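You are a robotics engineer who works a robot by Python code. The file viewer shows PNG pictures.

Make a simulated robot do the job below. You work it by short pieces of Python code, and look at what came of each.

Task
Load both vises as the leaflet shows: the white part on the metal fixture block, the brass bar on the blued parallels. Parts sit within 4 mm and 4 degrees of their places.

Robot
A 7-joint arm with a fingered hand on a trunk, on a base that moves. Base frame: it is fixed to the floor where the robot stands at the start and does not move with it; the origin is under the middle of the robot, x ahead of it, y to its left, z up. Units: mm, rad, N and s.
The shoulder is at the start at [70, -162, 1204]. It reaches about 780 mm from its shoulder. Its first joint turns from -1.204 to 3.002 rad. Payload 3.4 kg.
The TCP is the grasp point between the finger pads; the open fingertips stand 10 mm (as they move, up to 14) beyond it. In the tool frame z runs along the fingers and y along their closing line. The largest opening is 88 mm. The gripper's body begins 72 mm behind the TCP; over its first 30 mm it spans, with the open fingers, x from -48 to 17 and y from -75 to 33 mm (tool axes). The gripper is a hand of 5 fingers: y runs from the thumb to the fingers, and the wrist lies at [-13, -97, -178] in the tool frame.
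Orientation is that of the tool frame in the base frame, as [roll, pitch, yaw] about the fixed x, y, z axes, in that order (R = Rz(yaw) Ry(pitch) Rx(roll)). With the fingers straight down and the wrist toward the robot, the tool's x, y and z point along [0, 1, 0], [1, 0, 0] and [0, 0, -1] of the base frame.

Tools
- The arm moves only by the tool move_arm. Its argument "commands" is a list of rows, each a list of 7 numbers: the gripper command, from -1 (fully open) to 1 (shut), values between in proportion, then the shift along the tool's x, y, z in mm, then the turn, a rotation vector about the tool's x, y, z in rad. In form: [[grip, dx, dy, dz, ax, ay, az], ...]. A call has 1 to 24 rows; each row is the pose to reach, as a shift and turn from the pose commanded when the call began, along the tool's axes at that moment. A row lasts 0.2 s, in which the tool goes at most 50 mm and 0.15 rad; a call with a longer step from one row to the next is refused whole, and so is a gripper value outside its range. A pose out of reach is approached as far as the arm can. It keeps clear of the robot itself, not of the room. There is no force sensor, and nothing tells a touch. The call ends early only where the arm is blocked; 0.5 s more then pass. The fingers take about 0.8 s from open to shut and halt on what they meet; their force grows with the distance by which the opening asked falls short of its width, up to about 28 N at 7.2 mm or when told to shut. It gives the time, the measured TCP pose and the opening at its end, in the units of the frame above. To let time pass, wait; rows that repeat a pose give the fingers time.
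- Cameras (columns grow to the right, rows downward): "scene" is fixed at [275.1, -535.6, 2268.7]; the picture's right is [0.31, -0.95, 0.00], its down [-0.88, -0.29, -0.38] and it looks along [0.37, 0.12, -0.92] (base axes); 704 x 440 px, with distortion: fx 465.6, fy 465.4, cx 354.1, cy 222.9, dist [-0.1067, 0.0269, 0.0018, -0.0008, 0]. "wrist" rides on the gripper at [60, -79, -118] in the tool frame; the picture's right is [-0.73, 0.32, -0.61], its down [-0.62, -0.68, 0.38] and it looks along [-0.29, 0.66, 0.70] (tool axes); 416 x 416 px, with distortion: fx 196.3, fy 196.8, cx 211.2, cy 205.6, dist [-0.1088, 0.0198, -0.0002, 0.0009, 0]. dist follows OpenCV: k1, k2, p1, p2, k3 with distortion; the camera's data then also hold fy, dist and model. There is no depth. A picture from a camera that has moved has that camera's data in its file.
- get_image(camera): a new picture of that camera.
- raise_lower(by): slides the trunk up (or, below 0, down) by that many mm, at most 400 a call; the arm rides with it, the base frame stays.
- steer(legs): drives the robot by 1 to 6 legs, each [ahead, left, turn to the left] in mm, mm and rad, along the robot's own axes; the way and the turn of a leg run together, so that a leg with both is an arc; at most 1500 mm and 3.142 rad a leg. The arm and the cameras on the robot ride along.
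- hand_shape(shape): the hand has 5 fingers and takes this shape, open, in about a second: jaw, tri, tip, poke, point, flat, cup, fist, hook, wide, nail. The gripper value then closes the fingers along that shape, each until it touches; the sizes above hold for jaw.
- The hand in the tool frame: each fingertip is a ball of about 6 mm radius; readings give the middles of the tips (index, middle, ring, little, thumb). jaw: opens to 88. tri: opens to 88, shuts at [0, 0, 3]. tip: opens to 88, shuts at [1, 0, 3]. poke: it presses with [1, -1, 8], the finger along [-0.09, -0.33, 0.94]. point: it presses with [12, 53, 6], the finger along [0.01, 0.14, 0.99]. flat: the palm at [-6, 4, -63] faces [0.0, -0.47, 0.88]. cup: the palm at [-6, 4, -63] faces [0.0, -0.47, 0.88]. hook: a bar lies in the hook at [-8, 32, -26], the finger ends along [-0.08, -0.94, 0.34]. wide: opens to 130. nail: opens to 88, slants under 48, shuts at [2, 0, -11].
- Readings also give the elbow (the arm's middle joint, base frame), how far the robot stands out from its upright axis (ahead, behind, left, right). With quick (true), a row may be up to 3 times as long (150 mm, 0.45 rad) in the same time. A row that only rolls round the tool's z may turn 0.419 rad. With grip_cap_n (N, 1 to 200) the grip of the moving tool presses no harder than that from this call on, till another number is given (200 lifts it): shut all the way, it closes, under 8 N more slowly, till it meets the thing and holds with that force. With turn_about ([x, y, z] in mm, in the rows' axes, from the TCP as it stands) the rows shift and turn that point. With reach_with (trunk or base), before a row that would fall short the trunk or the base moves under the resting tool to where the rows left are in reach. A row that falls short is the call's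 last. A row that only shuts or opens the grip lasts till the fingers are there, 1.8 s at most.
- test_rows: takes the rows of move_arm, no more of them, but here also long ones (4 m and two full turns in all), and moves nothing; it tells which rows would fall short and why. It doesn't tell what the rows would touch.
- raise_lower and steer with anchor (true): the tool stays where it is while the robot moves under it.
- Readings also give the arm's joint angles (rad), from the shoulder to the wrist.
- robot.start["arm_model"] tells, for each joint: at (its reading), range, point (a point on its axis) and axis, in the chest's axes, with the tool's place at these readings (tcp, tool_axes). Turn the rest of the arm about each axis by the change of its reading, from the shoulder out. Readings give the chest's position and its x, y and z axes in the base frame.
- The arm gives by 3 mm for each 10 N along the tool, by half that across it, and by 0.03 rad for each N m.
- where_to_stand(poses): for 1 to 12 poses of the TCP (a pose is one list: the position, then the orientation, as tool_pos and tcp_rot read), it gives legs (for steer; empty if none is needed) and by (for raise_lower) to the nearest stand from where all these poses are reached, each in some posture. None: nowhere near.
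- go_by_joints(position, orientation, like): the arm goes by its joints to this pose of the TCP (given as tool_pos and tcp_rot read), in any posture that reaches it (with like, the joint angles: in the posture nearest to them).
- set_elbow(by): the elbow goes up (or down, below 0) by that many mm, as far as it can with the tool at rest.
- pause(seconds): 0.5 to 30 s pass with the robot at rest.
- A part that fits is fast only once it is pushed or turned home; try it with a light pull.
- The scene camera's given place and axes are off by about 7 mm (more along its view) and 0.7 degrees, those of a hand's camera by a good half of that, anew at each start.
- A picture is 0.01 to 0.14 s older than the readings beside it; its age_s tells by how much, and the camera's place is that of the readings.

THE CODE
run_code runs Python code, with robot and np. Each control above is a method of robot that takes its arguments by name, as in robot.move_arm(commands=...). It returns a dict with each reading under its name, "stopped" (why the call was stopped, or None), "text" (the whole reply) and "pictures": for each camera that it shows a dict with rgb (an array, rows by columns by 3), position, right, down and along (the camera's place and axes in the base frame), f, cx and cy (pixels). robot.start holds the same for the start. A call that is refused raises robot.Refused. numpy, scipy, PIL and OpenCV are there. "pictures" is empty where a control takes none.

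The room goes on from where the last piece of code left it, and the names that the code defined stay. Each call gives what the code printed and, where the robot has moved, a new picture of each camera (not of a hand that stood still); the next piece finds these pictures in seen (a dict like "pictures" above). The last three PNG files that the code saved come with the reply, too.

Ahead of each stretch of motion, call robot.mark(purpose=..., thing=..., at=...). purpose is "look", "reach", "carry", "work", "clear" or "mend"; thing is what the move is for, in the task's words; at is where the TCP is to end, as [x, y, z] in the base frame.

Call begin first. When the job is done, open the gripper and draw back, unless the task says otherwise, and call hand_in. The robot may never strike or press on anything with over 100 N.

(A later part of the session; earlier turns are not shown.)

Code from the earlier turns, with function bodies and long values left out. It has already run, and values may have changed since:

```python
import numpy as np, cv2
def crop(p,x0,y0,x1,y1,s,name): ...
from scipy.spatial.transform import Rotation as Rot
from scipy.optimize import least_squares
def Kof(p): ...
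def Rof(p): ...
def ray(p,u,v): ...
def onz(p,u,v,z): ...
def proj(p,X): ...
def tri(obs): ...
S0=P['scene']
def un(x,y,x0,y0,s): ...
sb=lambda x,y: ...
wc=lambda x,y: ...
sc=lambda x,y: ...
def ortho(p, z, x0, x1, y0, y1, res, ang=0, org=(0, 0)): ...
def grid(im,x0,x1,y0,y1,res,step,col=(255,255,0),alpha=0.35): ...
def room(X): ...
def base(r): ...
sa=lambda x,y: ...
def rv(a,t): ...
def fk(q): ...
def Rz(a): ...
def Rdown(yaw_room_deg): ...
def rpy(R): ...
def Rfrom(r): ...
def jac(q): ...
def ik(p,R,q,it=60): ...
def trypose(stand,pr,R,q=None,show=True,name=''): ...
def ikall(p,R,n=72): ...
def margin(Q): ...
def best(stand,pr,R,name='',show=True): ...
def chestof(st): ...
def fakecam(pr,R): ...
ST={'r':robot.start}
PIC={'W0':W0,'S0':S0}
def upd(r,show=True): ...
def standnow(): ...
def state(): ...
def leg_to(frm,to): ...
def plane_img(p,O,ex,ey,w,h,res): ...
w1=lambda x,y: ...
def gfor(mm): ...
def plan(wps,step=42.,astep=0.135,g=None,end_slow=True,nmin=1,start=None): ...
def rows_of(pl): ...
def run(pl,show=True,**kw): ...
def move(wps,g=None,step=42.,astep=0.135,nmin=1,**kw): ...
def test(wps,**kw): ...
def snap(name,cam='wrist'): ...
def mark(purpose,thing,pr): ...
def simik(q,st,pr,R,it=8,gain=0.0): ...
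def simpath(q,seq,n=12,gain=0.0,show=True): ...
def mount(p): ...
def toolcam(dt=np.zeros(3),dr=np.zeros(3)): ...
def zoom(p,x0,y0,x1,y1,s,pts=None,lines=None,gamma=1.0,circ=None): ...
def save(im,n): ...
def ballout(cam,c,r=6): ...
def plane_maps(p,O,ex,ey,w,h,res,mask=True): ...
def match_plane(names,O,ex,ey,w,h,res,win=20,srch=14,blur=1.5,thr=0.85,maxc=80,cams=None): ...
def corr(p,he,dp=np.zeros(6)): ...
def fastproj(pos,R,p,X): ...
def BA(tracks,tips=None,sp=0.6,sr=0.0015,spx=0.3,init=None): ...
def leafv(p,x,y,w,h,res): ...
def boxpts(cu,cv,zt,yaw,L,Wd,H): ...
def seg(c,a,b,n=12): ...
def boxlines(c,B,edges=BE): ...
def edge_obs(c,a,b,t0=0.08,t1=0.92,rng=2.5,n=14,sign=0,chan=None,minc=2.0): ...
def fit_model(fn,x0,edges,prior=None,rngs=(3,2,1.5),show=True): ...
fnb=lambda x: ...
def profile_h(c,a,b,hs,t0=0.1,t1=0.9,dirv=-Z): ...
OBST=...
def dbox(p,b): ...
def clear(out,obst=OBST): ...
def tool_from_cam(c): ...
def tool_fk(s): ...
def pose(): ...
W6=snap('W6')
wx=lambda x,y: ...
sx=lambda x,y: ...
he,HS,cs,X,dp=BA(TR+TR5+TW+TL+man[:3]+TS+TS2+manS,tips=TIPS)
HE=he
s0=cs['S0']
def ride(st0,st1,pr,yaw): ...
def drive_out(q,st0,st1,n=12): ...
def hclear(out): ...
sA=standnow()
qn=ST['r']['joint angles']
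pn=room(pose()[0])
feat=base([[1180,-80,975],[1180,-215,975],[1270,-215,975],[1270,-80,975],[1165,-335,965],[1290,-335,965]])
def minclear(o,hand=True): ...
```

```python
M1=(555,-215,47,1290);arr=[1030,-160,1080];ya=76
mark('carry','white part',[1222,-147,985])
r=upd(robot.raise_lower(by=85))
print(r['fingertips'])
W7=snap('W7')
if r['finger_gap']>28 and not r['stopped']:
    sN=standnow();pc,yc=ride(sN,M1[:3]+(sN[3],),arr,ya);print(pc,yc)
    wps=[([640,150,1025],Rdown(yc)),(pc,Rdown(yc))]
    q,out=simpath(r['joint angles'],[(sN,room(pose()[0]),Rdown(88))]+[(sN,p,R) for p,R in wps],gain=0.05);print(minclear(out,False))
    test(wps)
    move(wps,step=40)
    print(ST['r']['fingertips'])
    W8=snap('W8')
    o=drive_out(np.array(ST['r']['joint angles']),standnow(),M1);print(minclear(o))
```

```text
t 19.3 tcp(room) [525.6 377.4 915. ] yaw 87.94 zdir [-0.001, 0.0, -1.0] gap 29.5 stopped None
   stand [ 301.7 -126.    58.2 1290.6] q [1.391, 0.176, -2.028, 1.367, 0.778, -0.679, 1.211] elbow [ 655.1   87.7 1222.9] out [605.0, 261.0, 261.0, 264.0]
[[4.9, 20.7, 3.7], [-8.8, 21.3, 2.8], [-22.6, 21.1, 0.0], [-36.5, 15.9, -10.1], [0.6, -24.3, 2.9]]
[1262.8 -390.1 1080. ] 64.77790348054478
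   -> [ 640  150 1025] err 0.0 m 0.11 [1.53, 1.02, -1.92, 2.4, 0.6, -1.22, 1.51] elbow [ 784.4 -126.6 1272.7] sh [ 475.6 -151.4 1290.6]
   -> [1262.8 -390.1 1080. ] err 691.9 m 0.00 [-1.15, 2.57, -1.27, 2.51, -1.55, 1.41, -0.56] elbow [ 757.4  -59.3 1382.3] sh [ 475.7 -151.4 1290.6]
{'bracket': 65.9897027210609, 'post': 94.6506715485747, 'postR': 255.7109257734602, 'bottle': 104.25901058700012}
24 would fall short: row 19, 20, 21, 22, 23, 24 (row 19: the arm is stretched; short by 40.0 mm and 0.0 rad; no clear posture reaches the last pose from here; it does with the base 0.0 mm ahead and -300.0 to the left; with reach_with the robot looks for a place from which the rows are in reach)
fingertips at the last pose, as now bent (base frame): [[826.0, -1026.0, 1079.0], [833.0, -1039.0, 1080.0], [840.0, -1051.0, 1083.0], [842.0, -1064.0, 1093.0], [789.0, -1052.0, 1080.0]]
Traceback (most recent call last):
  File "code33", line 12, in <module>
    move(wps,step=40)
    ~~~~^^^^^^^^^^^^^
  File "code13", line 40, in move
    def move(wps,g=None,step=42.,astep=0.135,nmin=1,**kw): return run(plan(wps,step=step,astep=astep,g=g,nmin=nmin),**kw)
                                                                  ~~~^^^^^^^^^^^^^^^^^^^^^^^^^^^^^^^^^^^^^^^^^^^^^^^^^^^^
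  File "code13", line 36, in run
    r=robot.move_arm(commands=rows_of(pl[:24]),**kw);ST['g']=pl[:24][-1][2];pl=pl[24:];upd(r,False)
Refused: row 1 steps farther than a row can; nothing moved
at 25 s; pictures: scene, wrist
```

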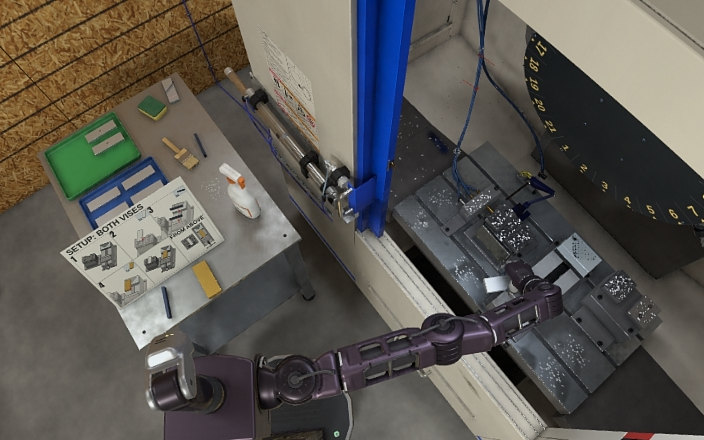

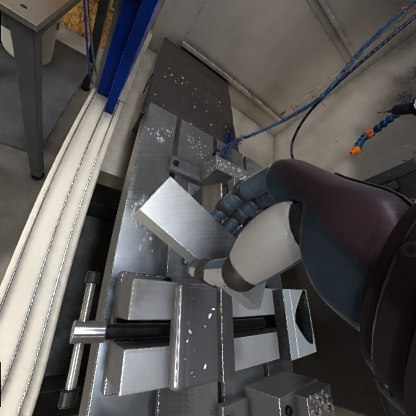

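```python
state();print(ST['r']['text'])
W8=snap('W8');PIC['S8']=seen['scene']
c8=corr(W8,HE)
save(zoom(c8,0,0,416,416,3.4,gamma=0.8),'a.png')
save(np.hstack([zoom(W6,120,160,290,330,4.5),zoom(W8,120,160,290,330,4.5)]),'b.png')
```

```text
t 24.8 tcp(room) [1043.5 -262.  1076.9] yaw 64.74 zdir [0.004, -0.002, -1.0] gap 28.8 stopped None
   stand [ 302.5 -128.9   58.2 1292.4] q [1.655, 1.477, -2.225, 0.274, 2.775, -1.326, -1.489] elbow [ 765.1 -269.3 1278.4] out [330.0, 261.0, 261.0, 769.0]
clock: 24.8
tool_pos: [708.6, -810.5, 1076.0]
tcp_rot: [-3.141, 0.004, 2.096]
finger_gap: 28.8
shape: jaw
fingertips: [[3.8, 21.2, 3.2], [-10.1, 20.7, 2.9], [-22.6, 21.1, 0.0], [-36.5, 15.9, -10.1], [0.6, -24.3, 2.9]]
joint angles: [1.655, 1.477, -2.225, 0.274, 2.775, -1.326, -1.489]
elbow: [475.7, -657.0, 1278.4]
out of reach, approached as far as the arm can: row 23 (row 23: joint 5 at its end (1 is at the shoulder); short by 16.0 mm and 0.0 rad)
joints allow a turn about the tool's z of: [0.0, 0.0]
trunk travel left (down, up): [-778.0, 162.0]
robot x, y, heading: [170.9, -279.0, 0.411]
stands out: [330.0, 261.0, 261.0, 769.0]
chest position: [175.3, -278.2, 1292.4]
chest axes: [[0.9169, 0.3991, 0.0002], [-0.3991, 0.9169, 0.0034], [0.0012, -0.0032, 1.0]]
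at 25 s; pictures: a.png, b.png
```

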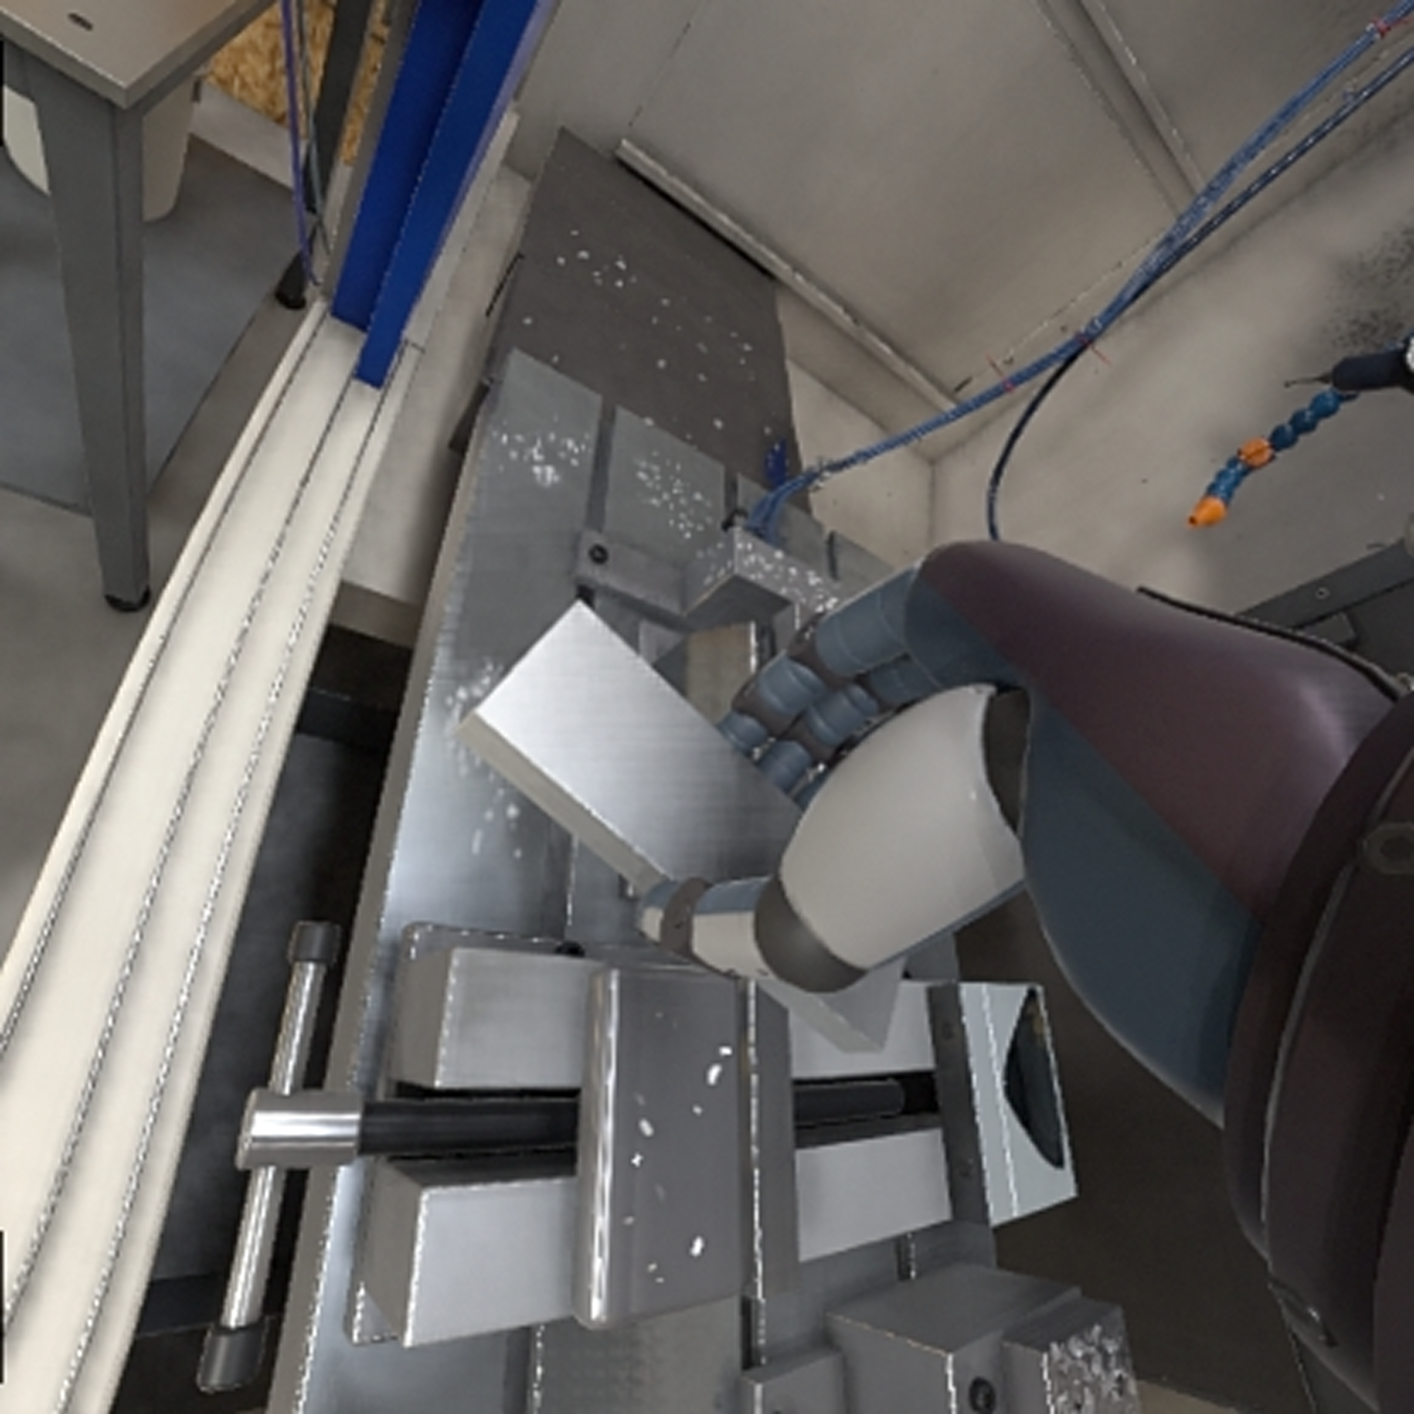

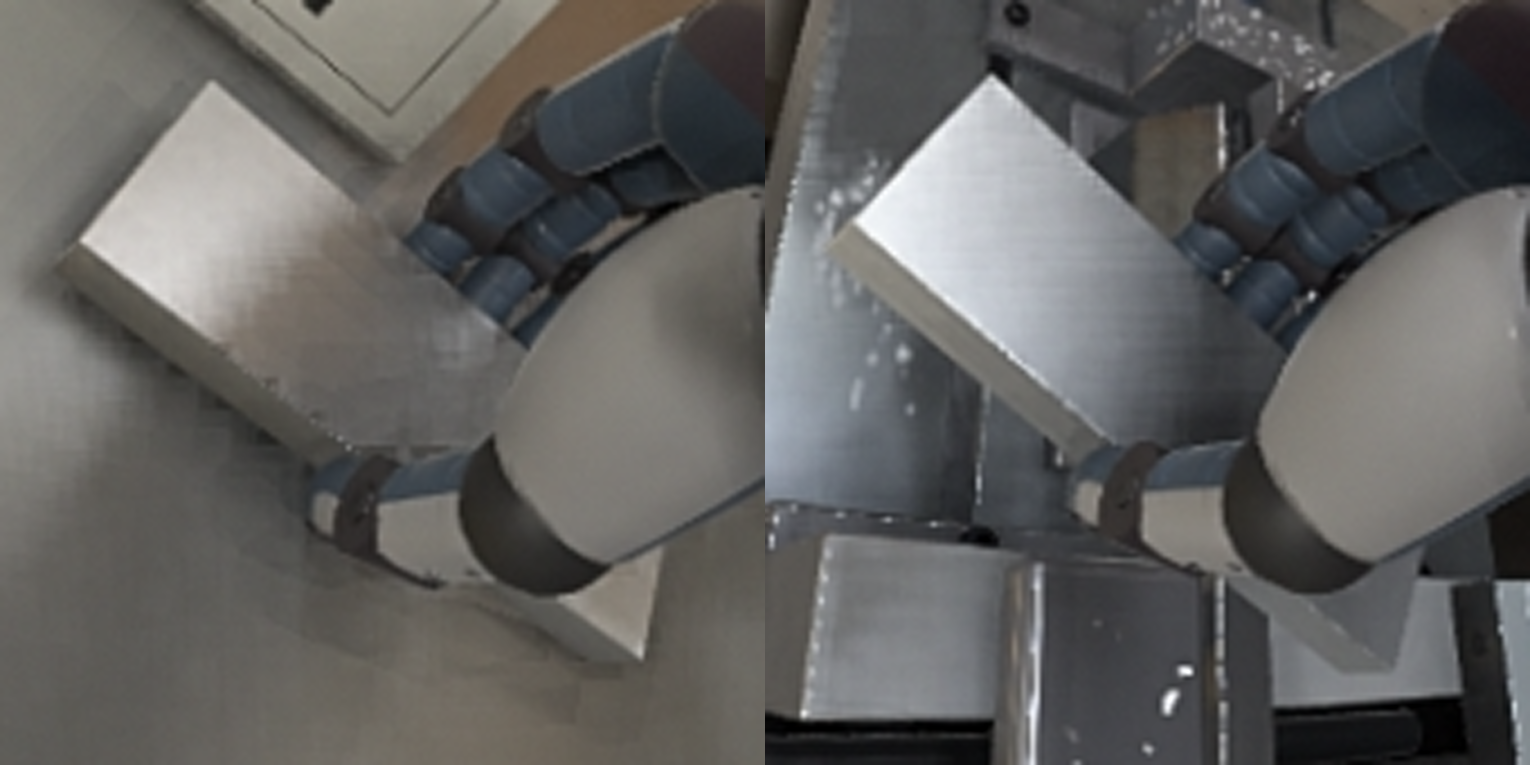

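```python
def toolview(p,he=None):
    he=HE if he is None else he
    d=toolcam(he[:3],he[3:]);d['rgb']=p['rgb'];return d
def boxtool(x,L,Wd,H):
    # x: centre of top face in tool frame, rotvec (deg)
    R=Rot.from_rotvec(np.radians(x[3:6])).as_matrix()
    top=np.array([[sx*L/2,sy*Wd/2,0] for sx,sy in((1,-1),(-1,-1),(-1,1),(1,1))],float)
    return np.vstack([top,top+[0,0,H]])@R.T+x[:3]
fw=lambda x:boxtool(x,120,38,12)
def fit_corners(c,fn,x0,obs,prior):
    s=least_squares(lambda y:np.r_[np.concatenate([(proj(c,fn(y)[i])[0]-uv)/0.5 for i,uv in obs]),(y-x0)/prior],x0);return s.x
t8=toolview(W8);t6=toolview(W6)
z8=lambda x,y:un(x-765,y,120,160,4.5)
x0=np.array([-3,-1,-1.5,0,0,0.])
x8=fit_corners(t8,fw,x0,[(0,z8(855,221)),(3,z8(994,73)),(1,z8(1394,667)),(4,z8(829,247))],np.array([5,5,5,10,10,10.]));print(x8)
edw=lambda c:[(c,3,0,{}),(c,0,1,dict(t1=0.4)),(c,2,3,dict(t0=0.55)),(c,1,2,dict(t0=0.05,t1=0.4,n=6)),(c,4,5,dict(t1=0.35,n=8)),(c,4,5,dict(t0=0.8,n=5))]
x8=fit_model(fw,x8,edw(t8),prior=[5,5,5,10,10,10],rngs=(1.5,1.2))
x6=fit_model(fw,x0,edw(t6)[:4],prior=[5,5,5,10,10,10],rngs=(2.5,1.5))
save(np.hstack([zoom(t6,120,160,290,330,4.5,lines=boxlines(t6,fw(x6))),zoom(t8,120,160,290,330,4.5,lines=boxlines(t8,fw(x8)))]),'a.png')
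z34=lambda x,y:un(x,y,0,0,3.4)
for nm,a in {'nozzle':(1190,522),'tooltip':(1285,384),'holder':(1410,365),'hose':(1090,335)}.items():
    o,d=ray(c8,*z34(*a));o=room(o);d=room(d)
    print(nm,[(o+d*(u-o[0])/d[0]).round().tolist() for u in (1150,1250,1350,1450)])
    print('   scene px',[proj(s0,base(o+d*(u-o[0])/d[0]))[0].round().tolist() for u in (1150,1250,1350,1450)])
```

```text
[-4.5 -0.5 -0.7 -1.1 -0.1  3.9]
fit [-4.09, -2.07, -1.75, 0.1, 0.86, 3.8]
  sd [0.08, 0.22, 0.32, 0.4, 0.39, 0.25]
  res [(3, 0, 14, 0.02), (0, 1, 14, -0.0), (2, 3, 14, -0.04), (1, 2, 6, 0.04), (4, 5, 7, -0.03), (4, 5, 5, -0.04)]
fit [-3.9, -2.77, -2.96, 0.53, 0.5, 1.06]
  sd [0.09, 0.51, 0.59, 0.69, 0.66, 0.37]
  res [(3, 0, 14, -0.0), (0, 1, 14, 0.01), (2, 3, 14, -0.01), (1, 2, 6, 0.01)]
nozzle [[1150.0, -177.0, 1166.0], [1250.0, -110.0, 1153.0], [1350.0, -43.0, 1140.0], [1450.0, 25.0, 1127.0]]
   scene px [[522.0, 223.0], [528.0, 186.0], [534.0, 152.0], [539.0, 122.0]]
tooltip [[1150.0, -151.0, 1203.0], [1250.0, -70.0, 1209.0], [1350.0, 10.0, 1214.0], [1450.0, 91.0, 1220.0]]
   scene px [[519.0, 210.0], [525.0, 166.0], [529.0, 125.0], [533.0, 87.0]]
holder [[1150.0, -166.0, 1226.0], [1250.0, -94.0, 1243.0], [1350.0, -21.0, 1261.0], [1450.0, 52.0, 1279.0]]
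   scene px [[527.0, 210.0], [536.0, 165.0], [544.0, 123.0], [551.0, 83.0]]
hose [[1150.0, -84.0, 1164.0], [1250.0, 31.0, 1150.0], [1350.0, 146.0, 1136.0], [1450.0, 261.0, 1122.0]]
   scene px [[497.0, 197.0], [492.0, 151.0], [488.0, 109.0], [484.0, 73.0]]
at 25 s; pictures: a.png
```

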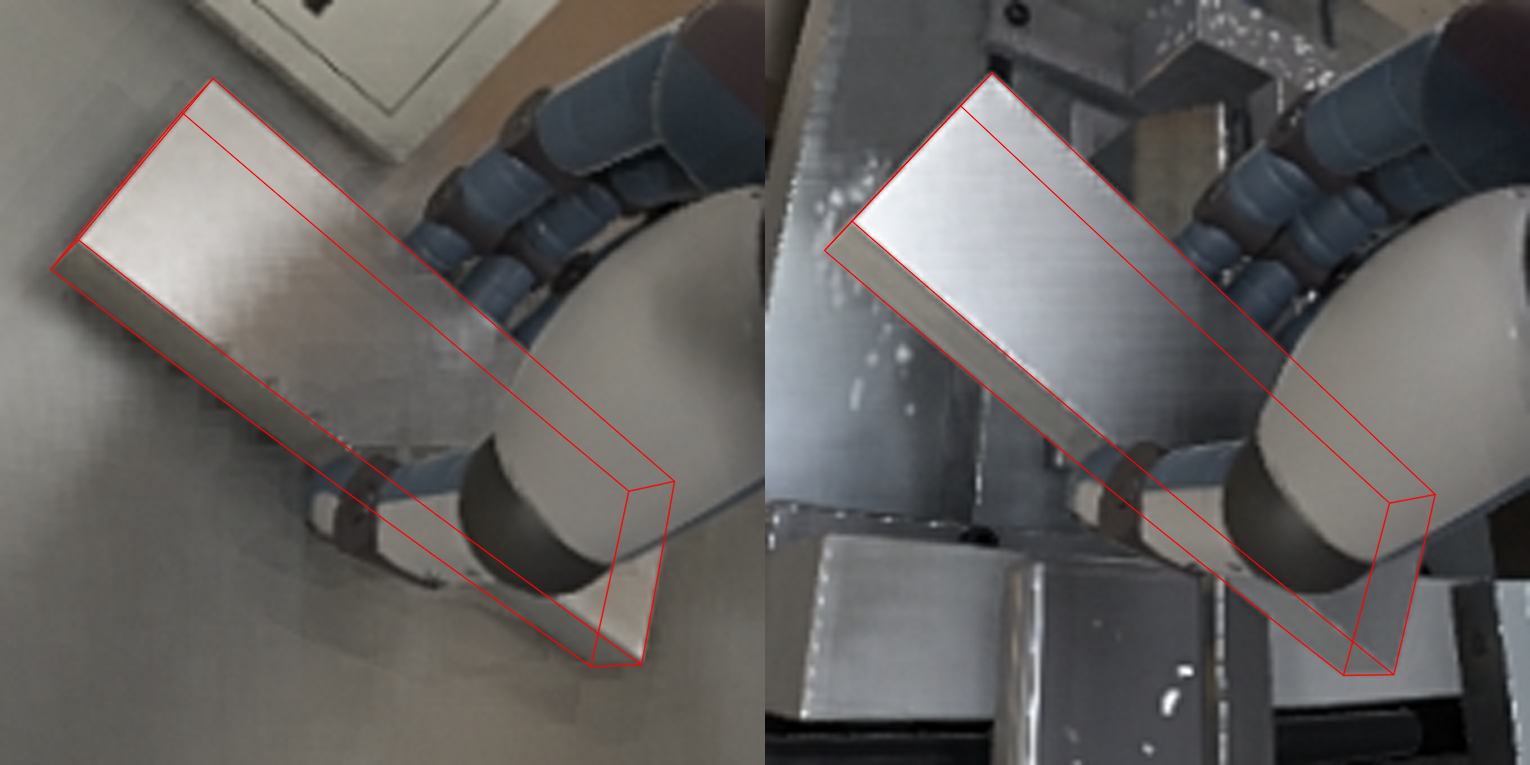

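```python
rim=[sa(*a) for a in [(1332,90),(1313,150),(1314,210),(1330,275),(1362,340),(1410,410),(1470,470),(1540,520),(1620,553),(1700,563)]]
rays=[(room(ray(s0,*a)[0]),room(ray(s0,*a)[1])) for a in rim]
for tilt in (0,10,20,30,45,60,90):
    n=np.array([-np.cos(np.radians(tilt)),0,np.sin(np.radians(tilt))]);e2=np.array([np.sin(np.radians(tilt)),0,np.cos(np.radians(tilt))])
    o,d=rays[7];Pm=o+d*(1500-o[0])/d[0]
    Q_=np.array([o+d*((Pm-o)@n)/(d@n) for o,d in rays]);xy=np.c_[Q_[:,1],(Q_-Pm)@e2]
    A=np.c_[2*xy,np.ones(len(xy))];s=np.linalg.lstsq(A,(xy**2).sum(1),rcond=None)[0];r_=np.sqrt(s[2]+s[0]**2+s[1]**2)
    print(tilt,'Pm',Pm,'centre v %.0f'%s[0],Pm+s[1]*e2,'r %.0f'%r_,'rms %.1f'%np.std(np.linalg.norm(xy-s[:2],axis=1)))
o,d=ray(s0,*sa(1680,562));o=room(o);d=room(d);print([(o+d*(u-o[0])/d[0]).round().tolist() for u in (1200,1300,1400,1500,1600)])
save(zoom(S0,500,0,704,300,5,gamma=0.6),'a.png')
save(zoom(W8,280,40,416,230,7,gamma=0.7),'b.png')
```

```text
0 Pm [1500.  -307.5 1022.4] centre v -156 [1500.  -307.5 1335.8] r 344 rms 3.4
10 Pm [1500.  -307.5 1022.4] centre v -155 [1561.3 -307.5 1370.1] r 382 rms 5.2
20 Pm [1500.  -307.5 1022.4] centre v -154 [1634.1 -307.5 1390.7] r 418 rms 5.8
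30 Pm [1500.  -307.5 1022.4] centre v -153 [1713.2 -307.5 1391.7] r 451 rms 5.8
45 Pm [1500.  -307.5 1022.4] centre v -151 [1828.7 -307.5 1351.1] r 487 rms 5.3
60 Pm [1500.  -307.5 1022.4] centre v -149 [1919.5 -307.5 1264.6] r 506 rms 4.6
90 Pm [1500.  -307.5 1022.4] centre v -141 [1974.3 -307.5 1022.4] r 493 rms 5.9
[[1200.0, -388.0, 1489.0], [1300.0, -404.0, 1373.0], [1400.0, -421.0, 1256.0], [1500.0, -437.0, 1140.0], [1600.0, -454.0, 1024.0]]
at 25 s; pictures: a.png, b.png
```

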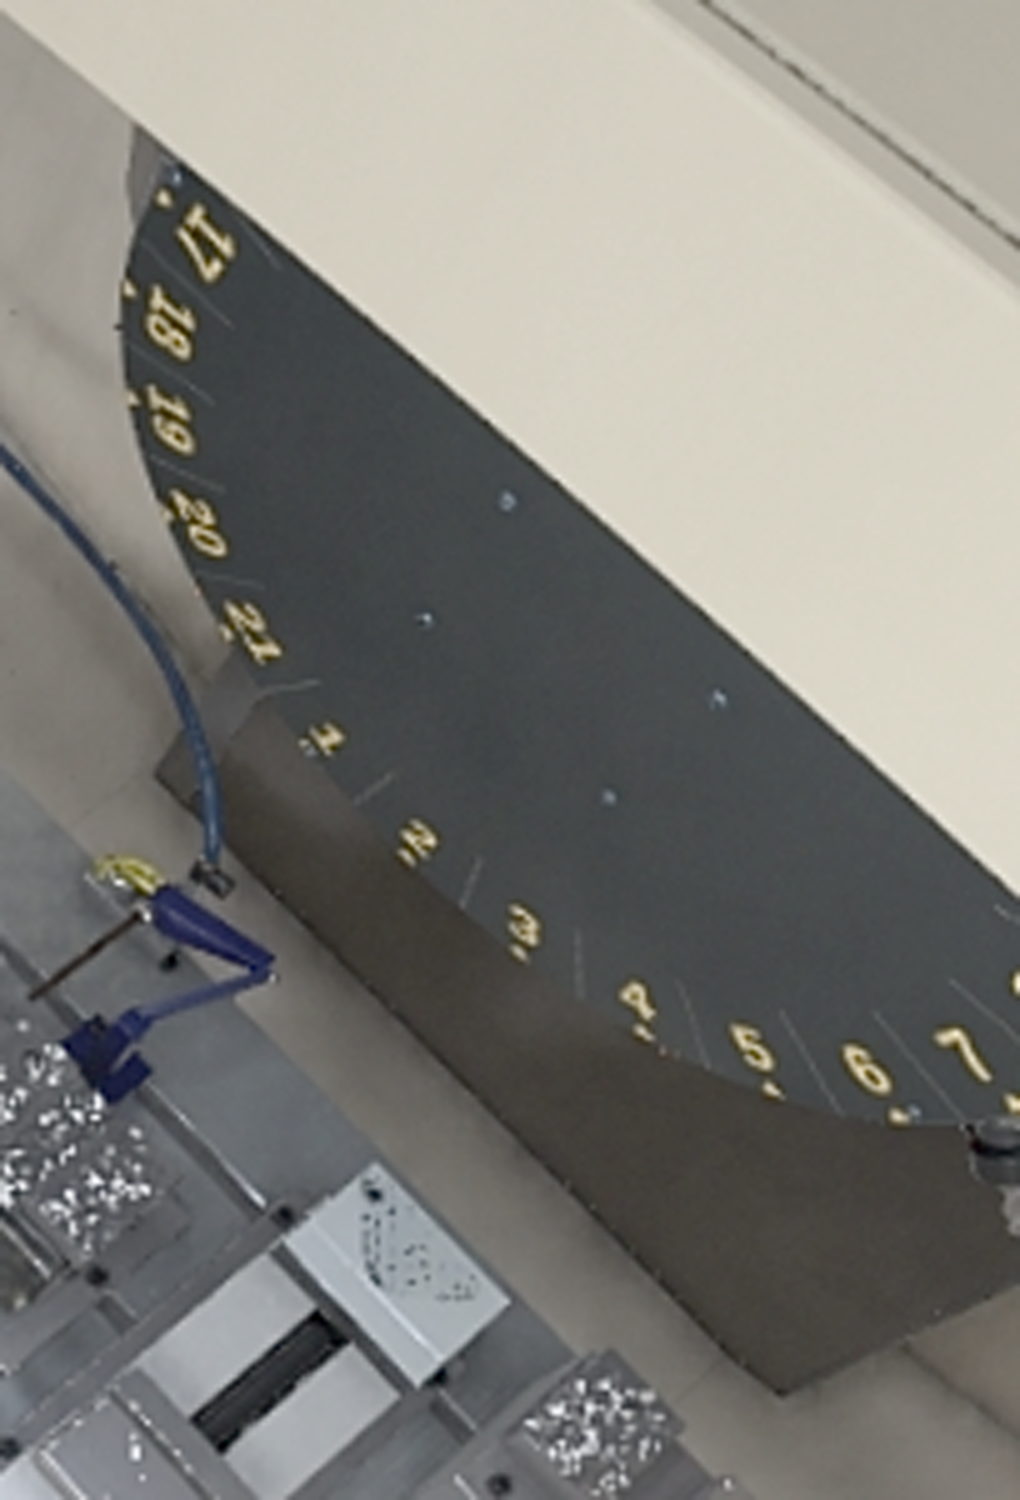

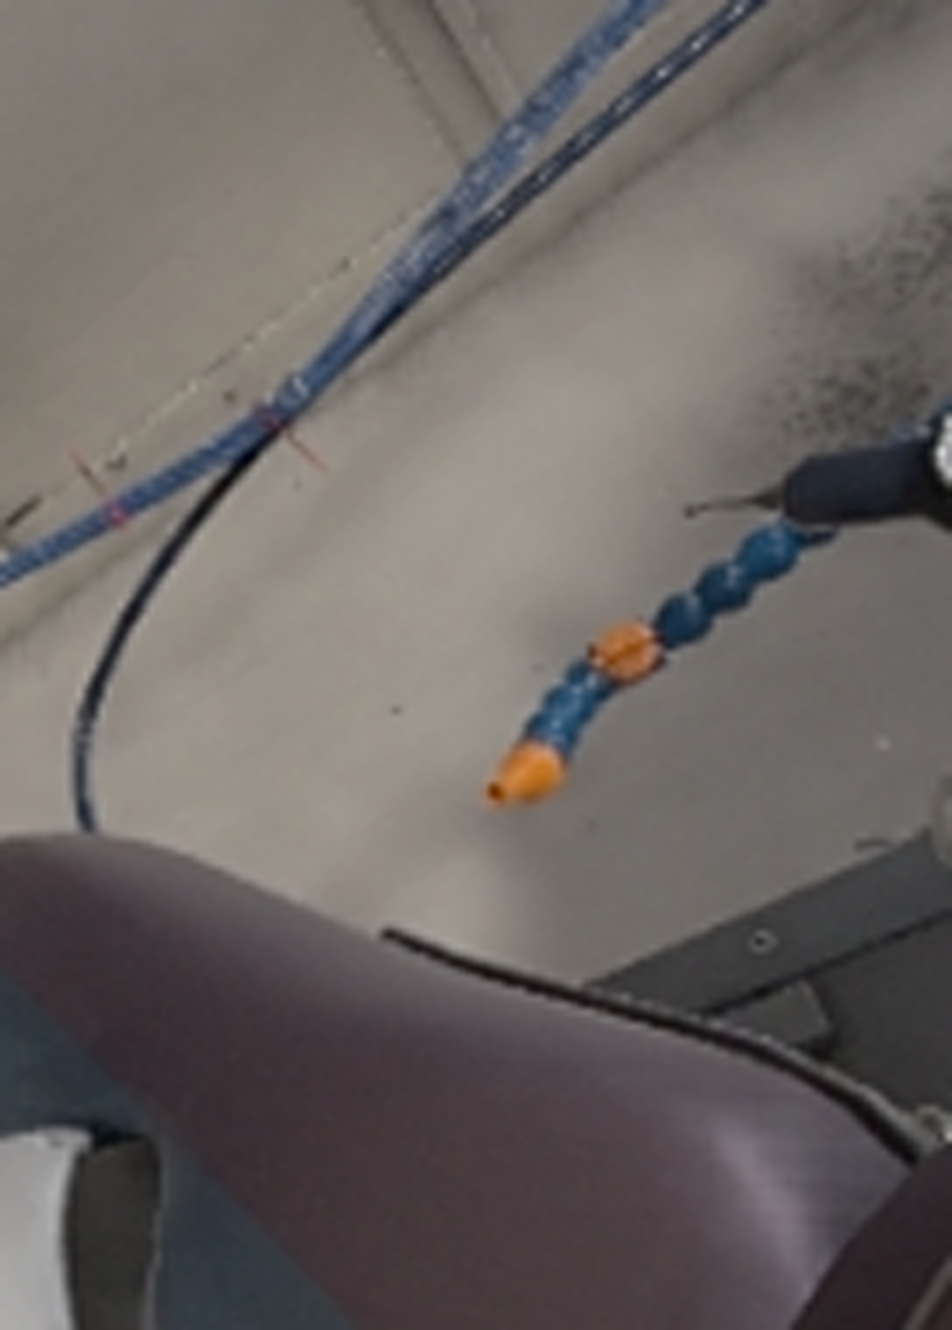

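```python
oc=room(s0['position']);L_=[]
cols=[(255,0,0),(255,128,0),(255,255,0),(0,255,0),(0,255,255),(255,0,255)]
for u0,col in zip((1200,1250,1300,1350,1400,1450),cols):
    k=(u0-oc[0])/(1500-oc[0]);cen=oc+k*(np.array([1500,-156,1336])-oc);r_=344*k
    t=np.radians(np.linspace(-20,100,60));Pd=base(cen+r_*np.c_[0*t,np.sin(t),-np.cos(t)])
    cc=(Pd-c8['position'])@Rof(c8);ok=(cc[:,2]>0)&(np.hypot(cc[:,0],cc[:,1])<2.2*cc[:,2])
    print(u0,cen,round(r_),'bottom',round(cen[2]-r_))
    if ok.sum()>1: L_.append((proj(c8,Pd[ok]),col))
im=dict(c8);im['rgb']=cv2.copyMakeBorder(np.asarray(c8['rgb']),0,0,0,120,cv2.BORDER_CONSTANT)
save(zoom(im,250,0,536,300,4,lines=L_,gamma=0.7),'a.png')
```

```text
1200 [1200.  -193.6 1624.5] 237 bottom 1387
1250 [1250.  -187.3 1576.4] 255 bottom 1321
1300 [1300.  -181.1 1528.3] 273 bottom 1255
1350 [1350.  -174.8 1480.2] 291 bottom 1190
1400 [1400.  -168.5 1432.2] 308 bottom 1124
1450 [1450.  -162.3 1384.1] 326 bottom 1058
at 25 s; pictures: a.png
```

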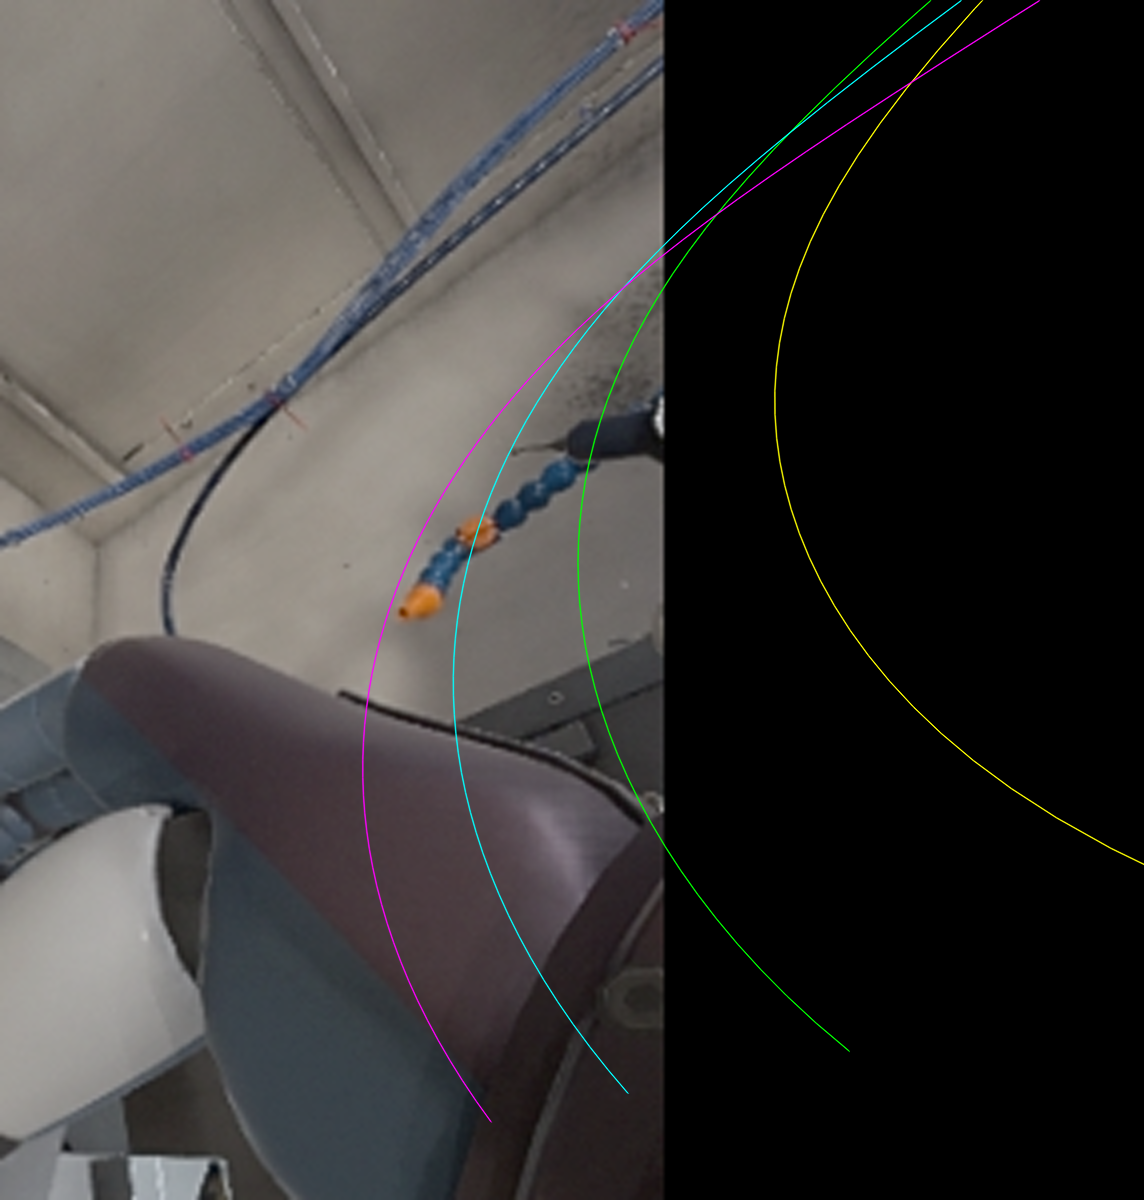

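```python
def run(pl,show=True,**kw):
    while pl:
        n=len(pl) if len(pl)<=24 else 24
        r=robot.move_arm(commands=rows_of(pl[:n]),**kw);ST['g']=pl[n-1][2];pl=pl[n:];upd(r,False)
        if r['stopped'] or 'out of reach' in r['text']: print(r['text']);break
    if show: state()
    return r
def move(wps,g=None,step=42.,astep=0.135,nmin=1,maxlen=900,**kw):
    pl=plan(wps,step=step,astep=astep,g=g,nmin=nmin)
    ln=np.linalg.norm(np.diff([pose()[0]]+[p for p,_,_ in pl],axis=0),axis=1).sum()
    assert ln<maxlen and len(pl)<=24,(ln,len(pl))
    t=robot.test_rows(commands=rows_of(pl))['text']
    assert 'every row is in reach' in t,t
    return run(pl,**kw)
print(robot.test_rows(commands=[[1,0,0,0,0,0,0]])['text'])
p0,Ra=pose();print((p0+np.array(ST['r']['fingertips'])@Ra.T).round())
sN=standnow();sB=(sN[0]+90,sN[1],sN[2],sN[3])
o=drive_out(np.array(ST['r']['joint angles']),sN,sB);print(minclear(o),o[-1][1])
mark('carry','white part',[1222,-147,985])
r=upd(robot.steer(legs=[leg_to(sN,sB)]))
W9=snap('W9');c9=corr(W9,HE)
save(zoom(c9,0,0,416,416,3.4,gamma=0.8),'a.png')
```

```text
every row is in reach
fingertips at the last pose, as now bent (base frame): [[726.0, -793.0, 1075.0], [733.0, -806.0, 1075.0], [739.0, -817.0, 1078.0], [741.0, -831.0, 1088.0], [688.0, -818.0, 1075.0]]
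[[ 725. -796. 1074.]
 [ 732. -808. 1074.]
 [ 738. -818. 1077.]
 [ 741. -833. 1087.]
 [ 687. -821. 1074.]]
{'bracket': 338.22293101787545, 'post': 298.73781388108426, 'postR': 241.78455907812088, 'bottle': 632.1975419266264} {'st': (np.float64(392.49541381114915), np.float64(-128.92577175732416), np.float64(58.22209651945522), np.float64(1292.4)), 'tcp': array([1133.5, -261.2, 1080.4])}
t 26.6 tcp(room) [1130.6 -263.2 1077.9] yaw 64.49 zdir [0.003, -0.002, -1.0] gap 27.7 stopped None
   stand [ 390.  -130.9   58.1 1291.2] q [1.656, 1.477, -2.225, 0.274, 2.773, -1.326, -1.487] elbow [ 848.8 -268.8 1281.9] out [330.0, 261.0, 261.0, 768.0]
at 27 s; pictures: scene, wrist, a.png
```

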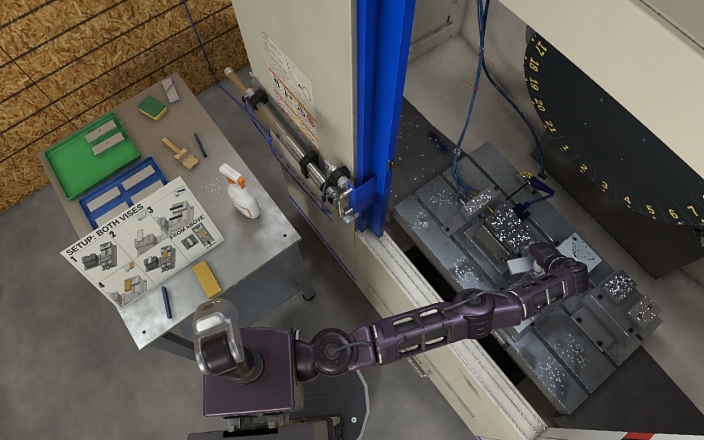

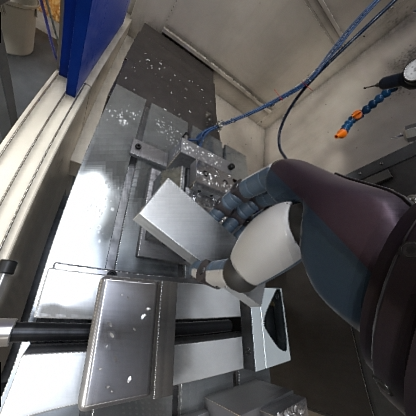

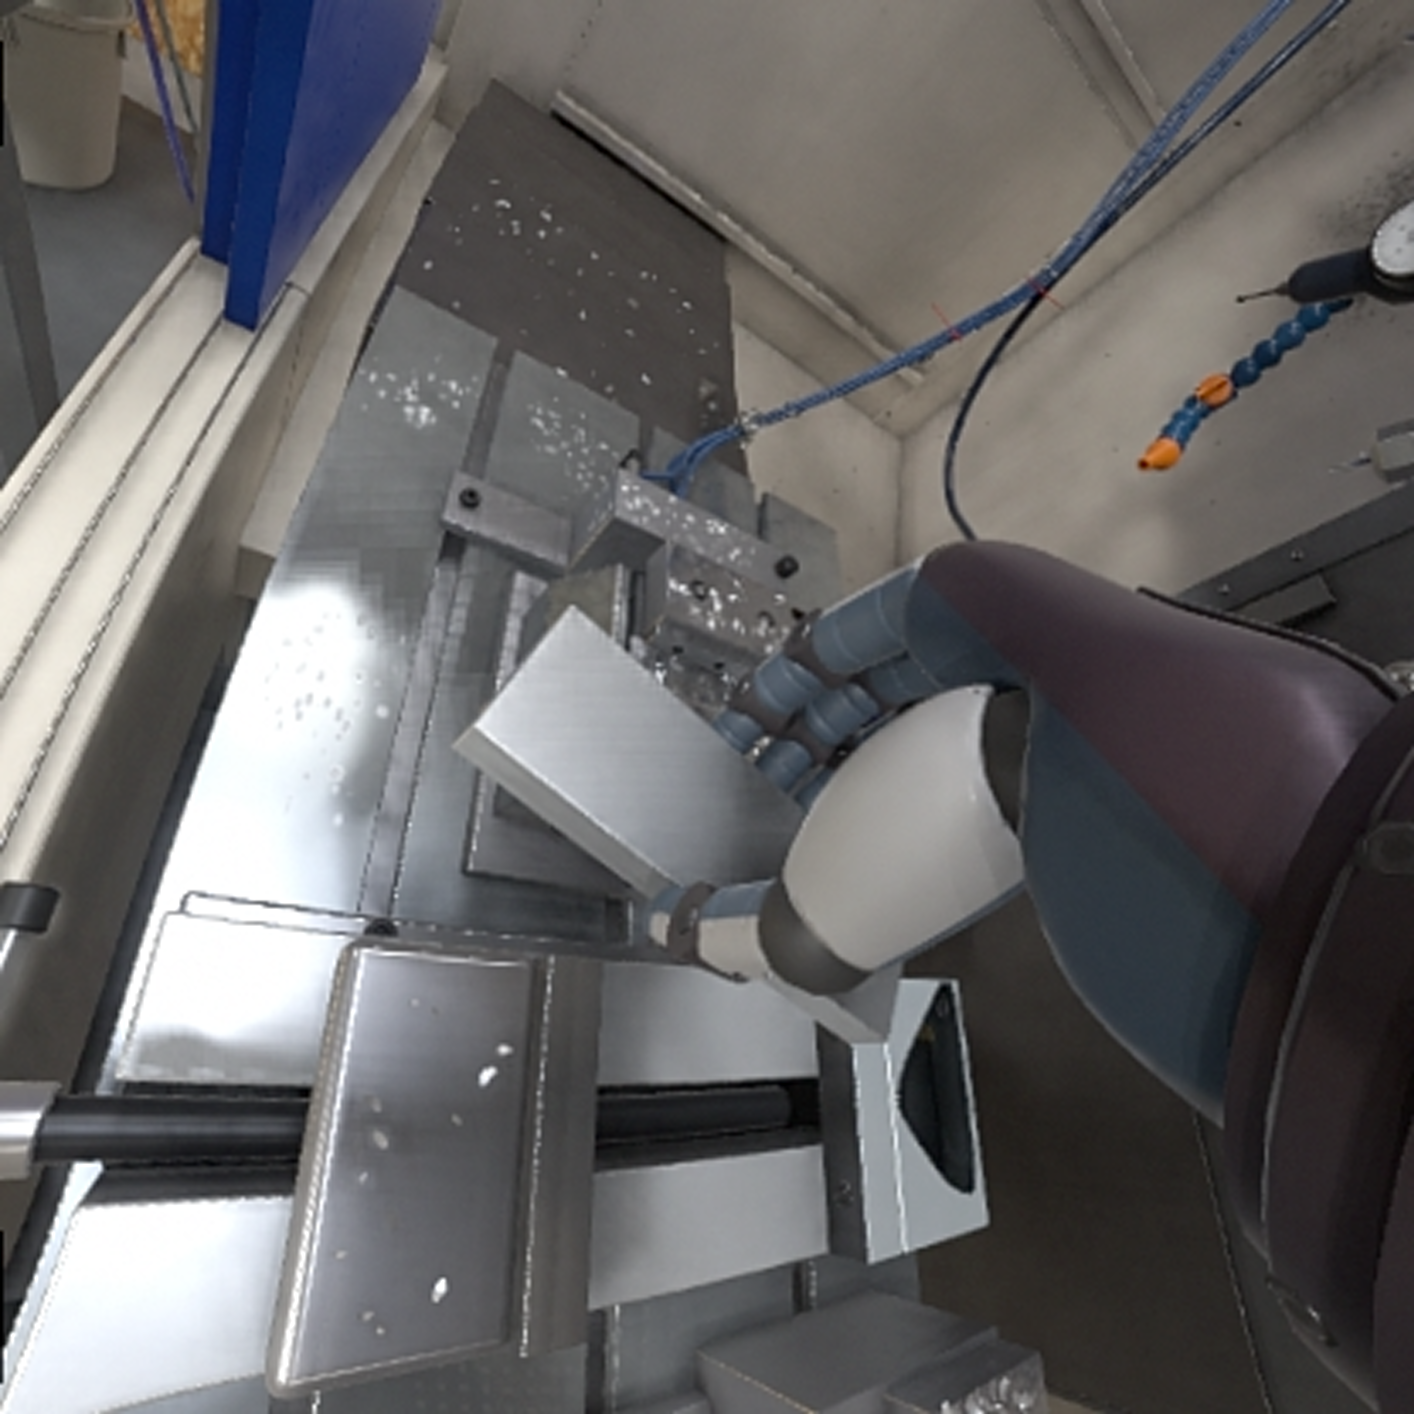

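```python
print(ST['r']['fingertips'])
t9=toolview(W9)
x9=fit_model(fw,(x8+x6)/2,edw(t9),prior=[5,5,5,10,10,10],rngs=(2,1.5,1.2))
for nm,(a,b) in {'nozzle':((1190,522),(1140,466)),'probe':((1285,384),(1240,299)),'valve':((1254,453),(1213,390)),'tie':((1090,335),(1040,288)),'colbolt':((1322,593),(1297,556)),'manbolt':((598,554),(469,498)),
   'chipA':((726,1051),(504,1050)),'chipB':((697,1246),(441,1288)),'farjawR':((1075,1196),(988,1223)),'farjawL':((1043,985),(957,980)),'jawfaceRtop':((991,1226),(868,1262)),'bedRfar':((950,1221),(829,1252)),'corner':((517,348),(399,285))}.items():
    X,e=tri([(c8,*z34(*a)),(c9,*z34(*b))]);print(nm,room(X),e)
o,d=ray(c9,*z34(1335,470));o=room(o);d=room(d);print('spindle tool',[(o+d*(u-o[0])/d[0]).round().tolist() for u in (1250,1300,1350,1400,1450)])
save(np.hstack([zoom(t8,120,160,290,330,4.5,lines=boxlines(t8,fw(x8))),zoom(t9,120,160,290,330,4.5,lines=boxlines(t9,fw(x9)))]),'a.png')
save(zoom(c9,160,130,260,230,11,gamma=0.7),'b.png')
```

```text
[[6.3, 20.2, 4.4], [-9.0, 21.0, 4.0], [-22.6, 21.1, 0.0], [-36.5, 15.9, -10.1], [-1.8, -24.2, 1.8]]
fit [-4.74, -1.74, -1.61, 0.44, 1.6, 0.76]
  sd [0.09, 0.21, 0.33, 0.41, 0.36, 0.24]
  res [(3, 0, 14, 0.01), (0, 1, 14, 0.01), (2, 3, 13, -0.01), (1, 2, 6, 0.03), (4, 5, 8, -0.1), (4, 5, 5, 0.02)]
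nozzle [1476.3   42.2 1123.1] [0.1, 0.1]
probe [1418.7   65.7 1219.2] [0.8, 0.8]
valve [1507.3   92.7 1182.2] [0.4, 0.4]
tie [1530.9  353.  1107.7] [3.2, 3.2]
colbolt [1765.9   80.8 1169.4] [0.0, 0.0]
manbolt [1102.2  -13.1  870.2] [0.1, 0.1]
chipA [1127.3 -309.9  969.4] [0.3, 0.3]
chipB [1115.8 -373.2  966.2] [0.1, 0.1]
farjawR [1377.8 -395.5  965.8] [0.0, 0.0]
farjawL [1364.4 -281.1  975.6] [0.3, 0.3]
jawfaceRtop [1285.3 -393.3  969.9] [0.1, 0.1]
bedRfar [1291.9 -395.8  941.4] [0.1, 0.1]
corner [1021.1  155.1  861.5] [0.1, 0.1]
spindle tool [[1250.0, -177.0, 1203.0], [1300.0, -146.0, 1206.0], [1350.0, -114.0, 1208.0], [1400.0, -83.0, 1211.0], [1450.0, -51.0, 1213.0]]
at 27 s; pictures: a.png, b.png
```

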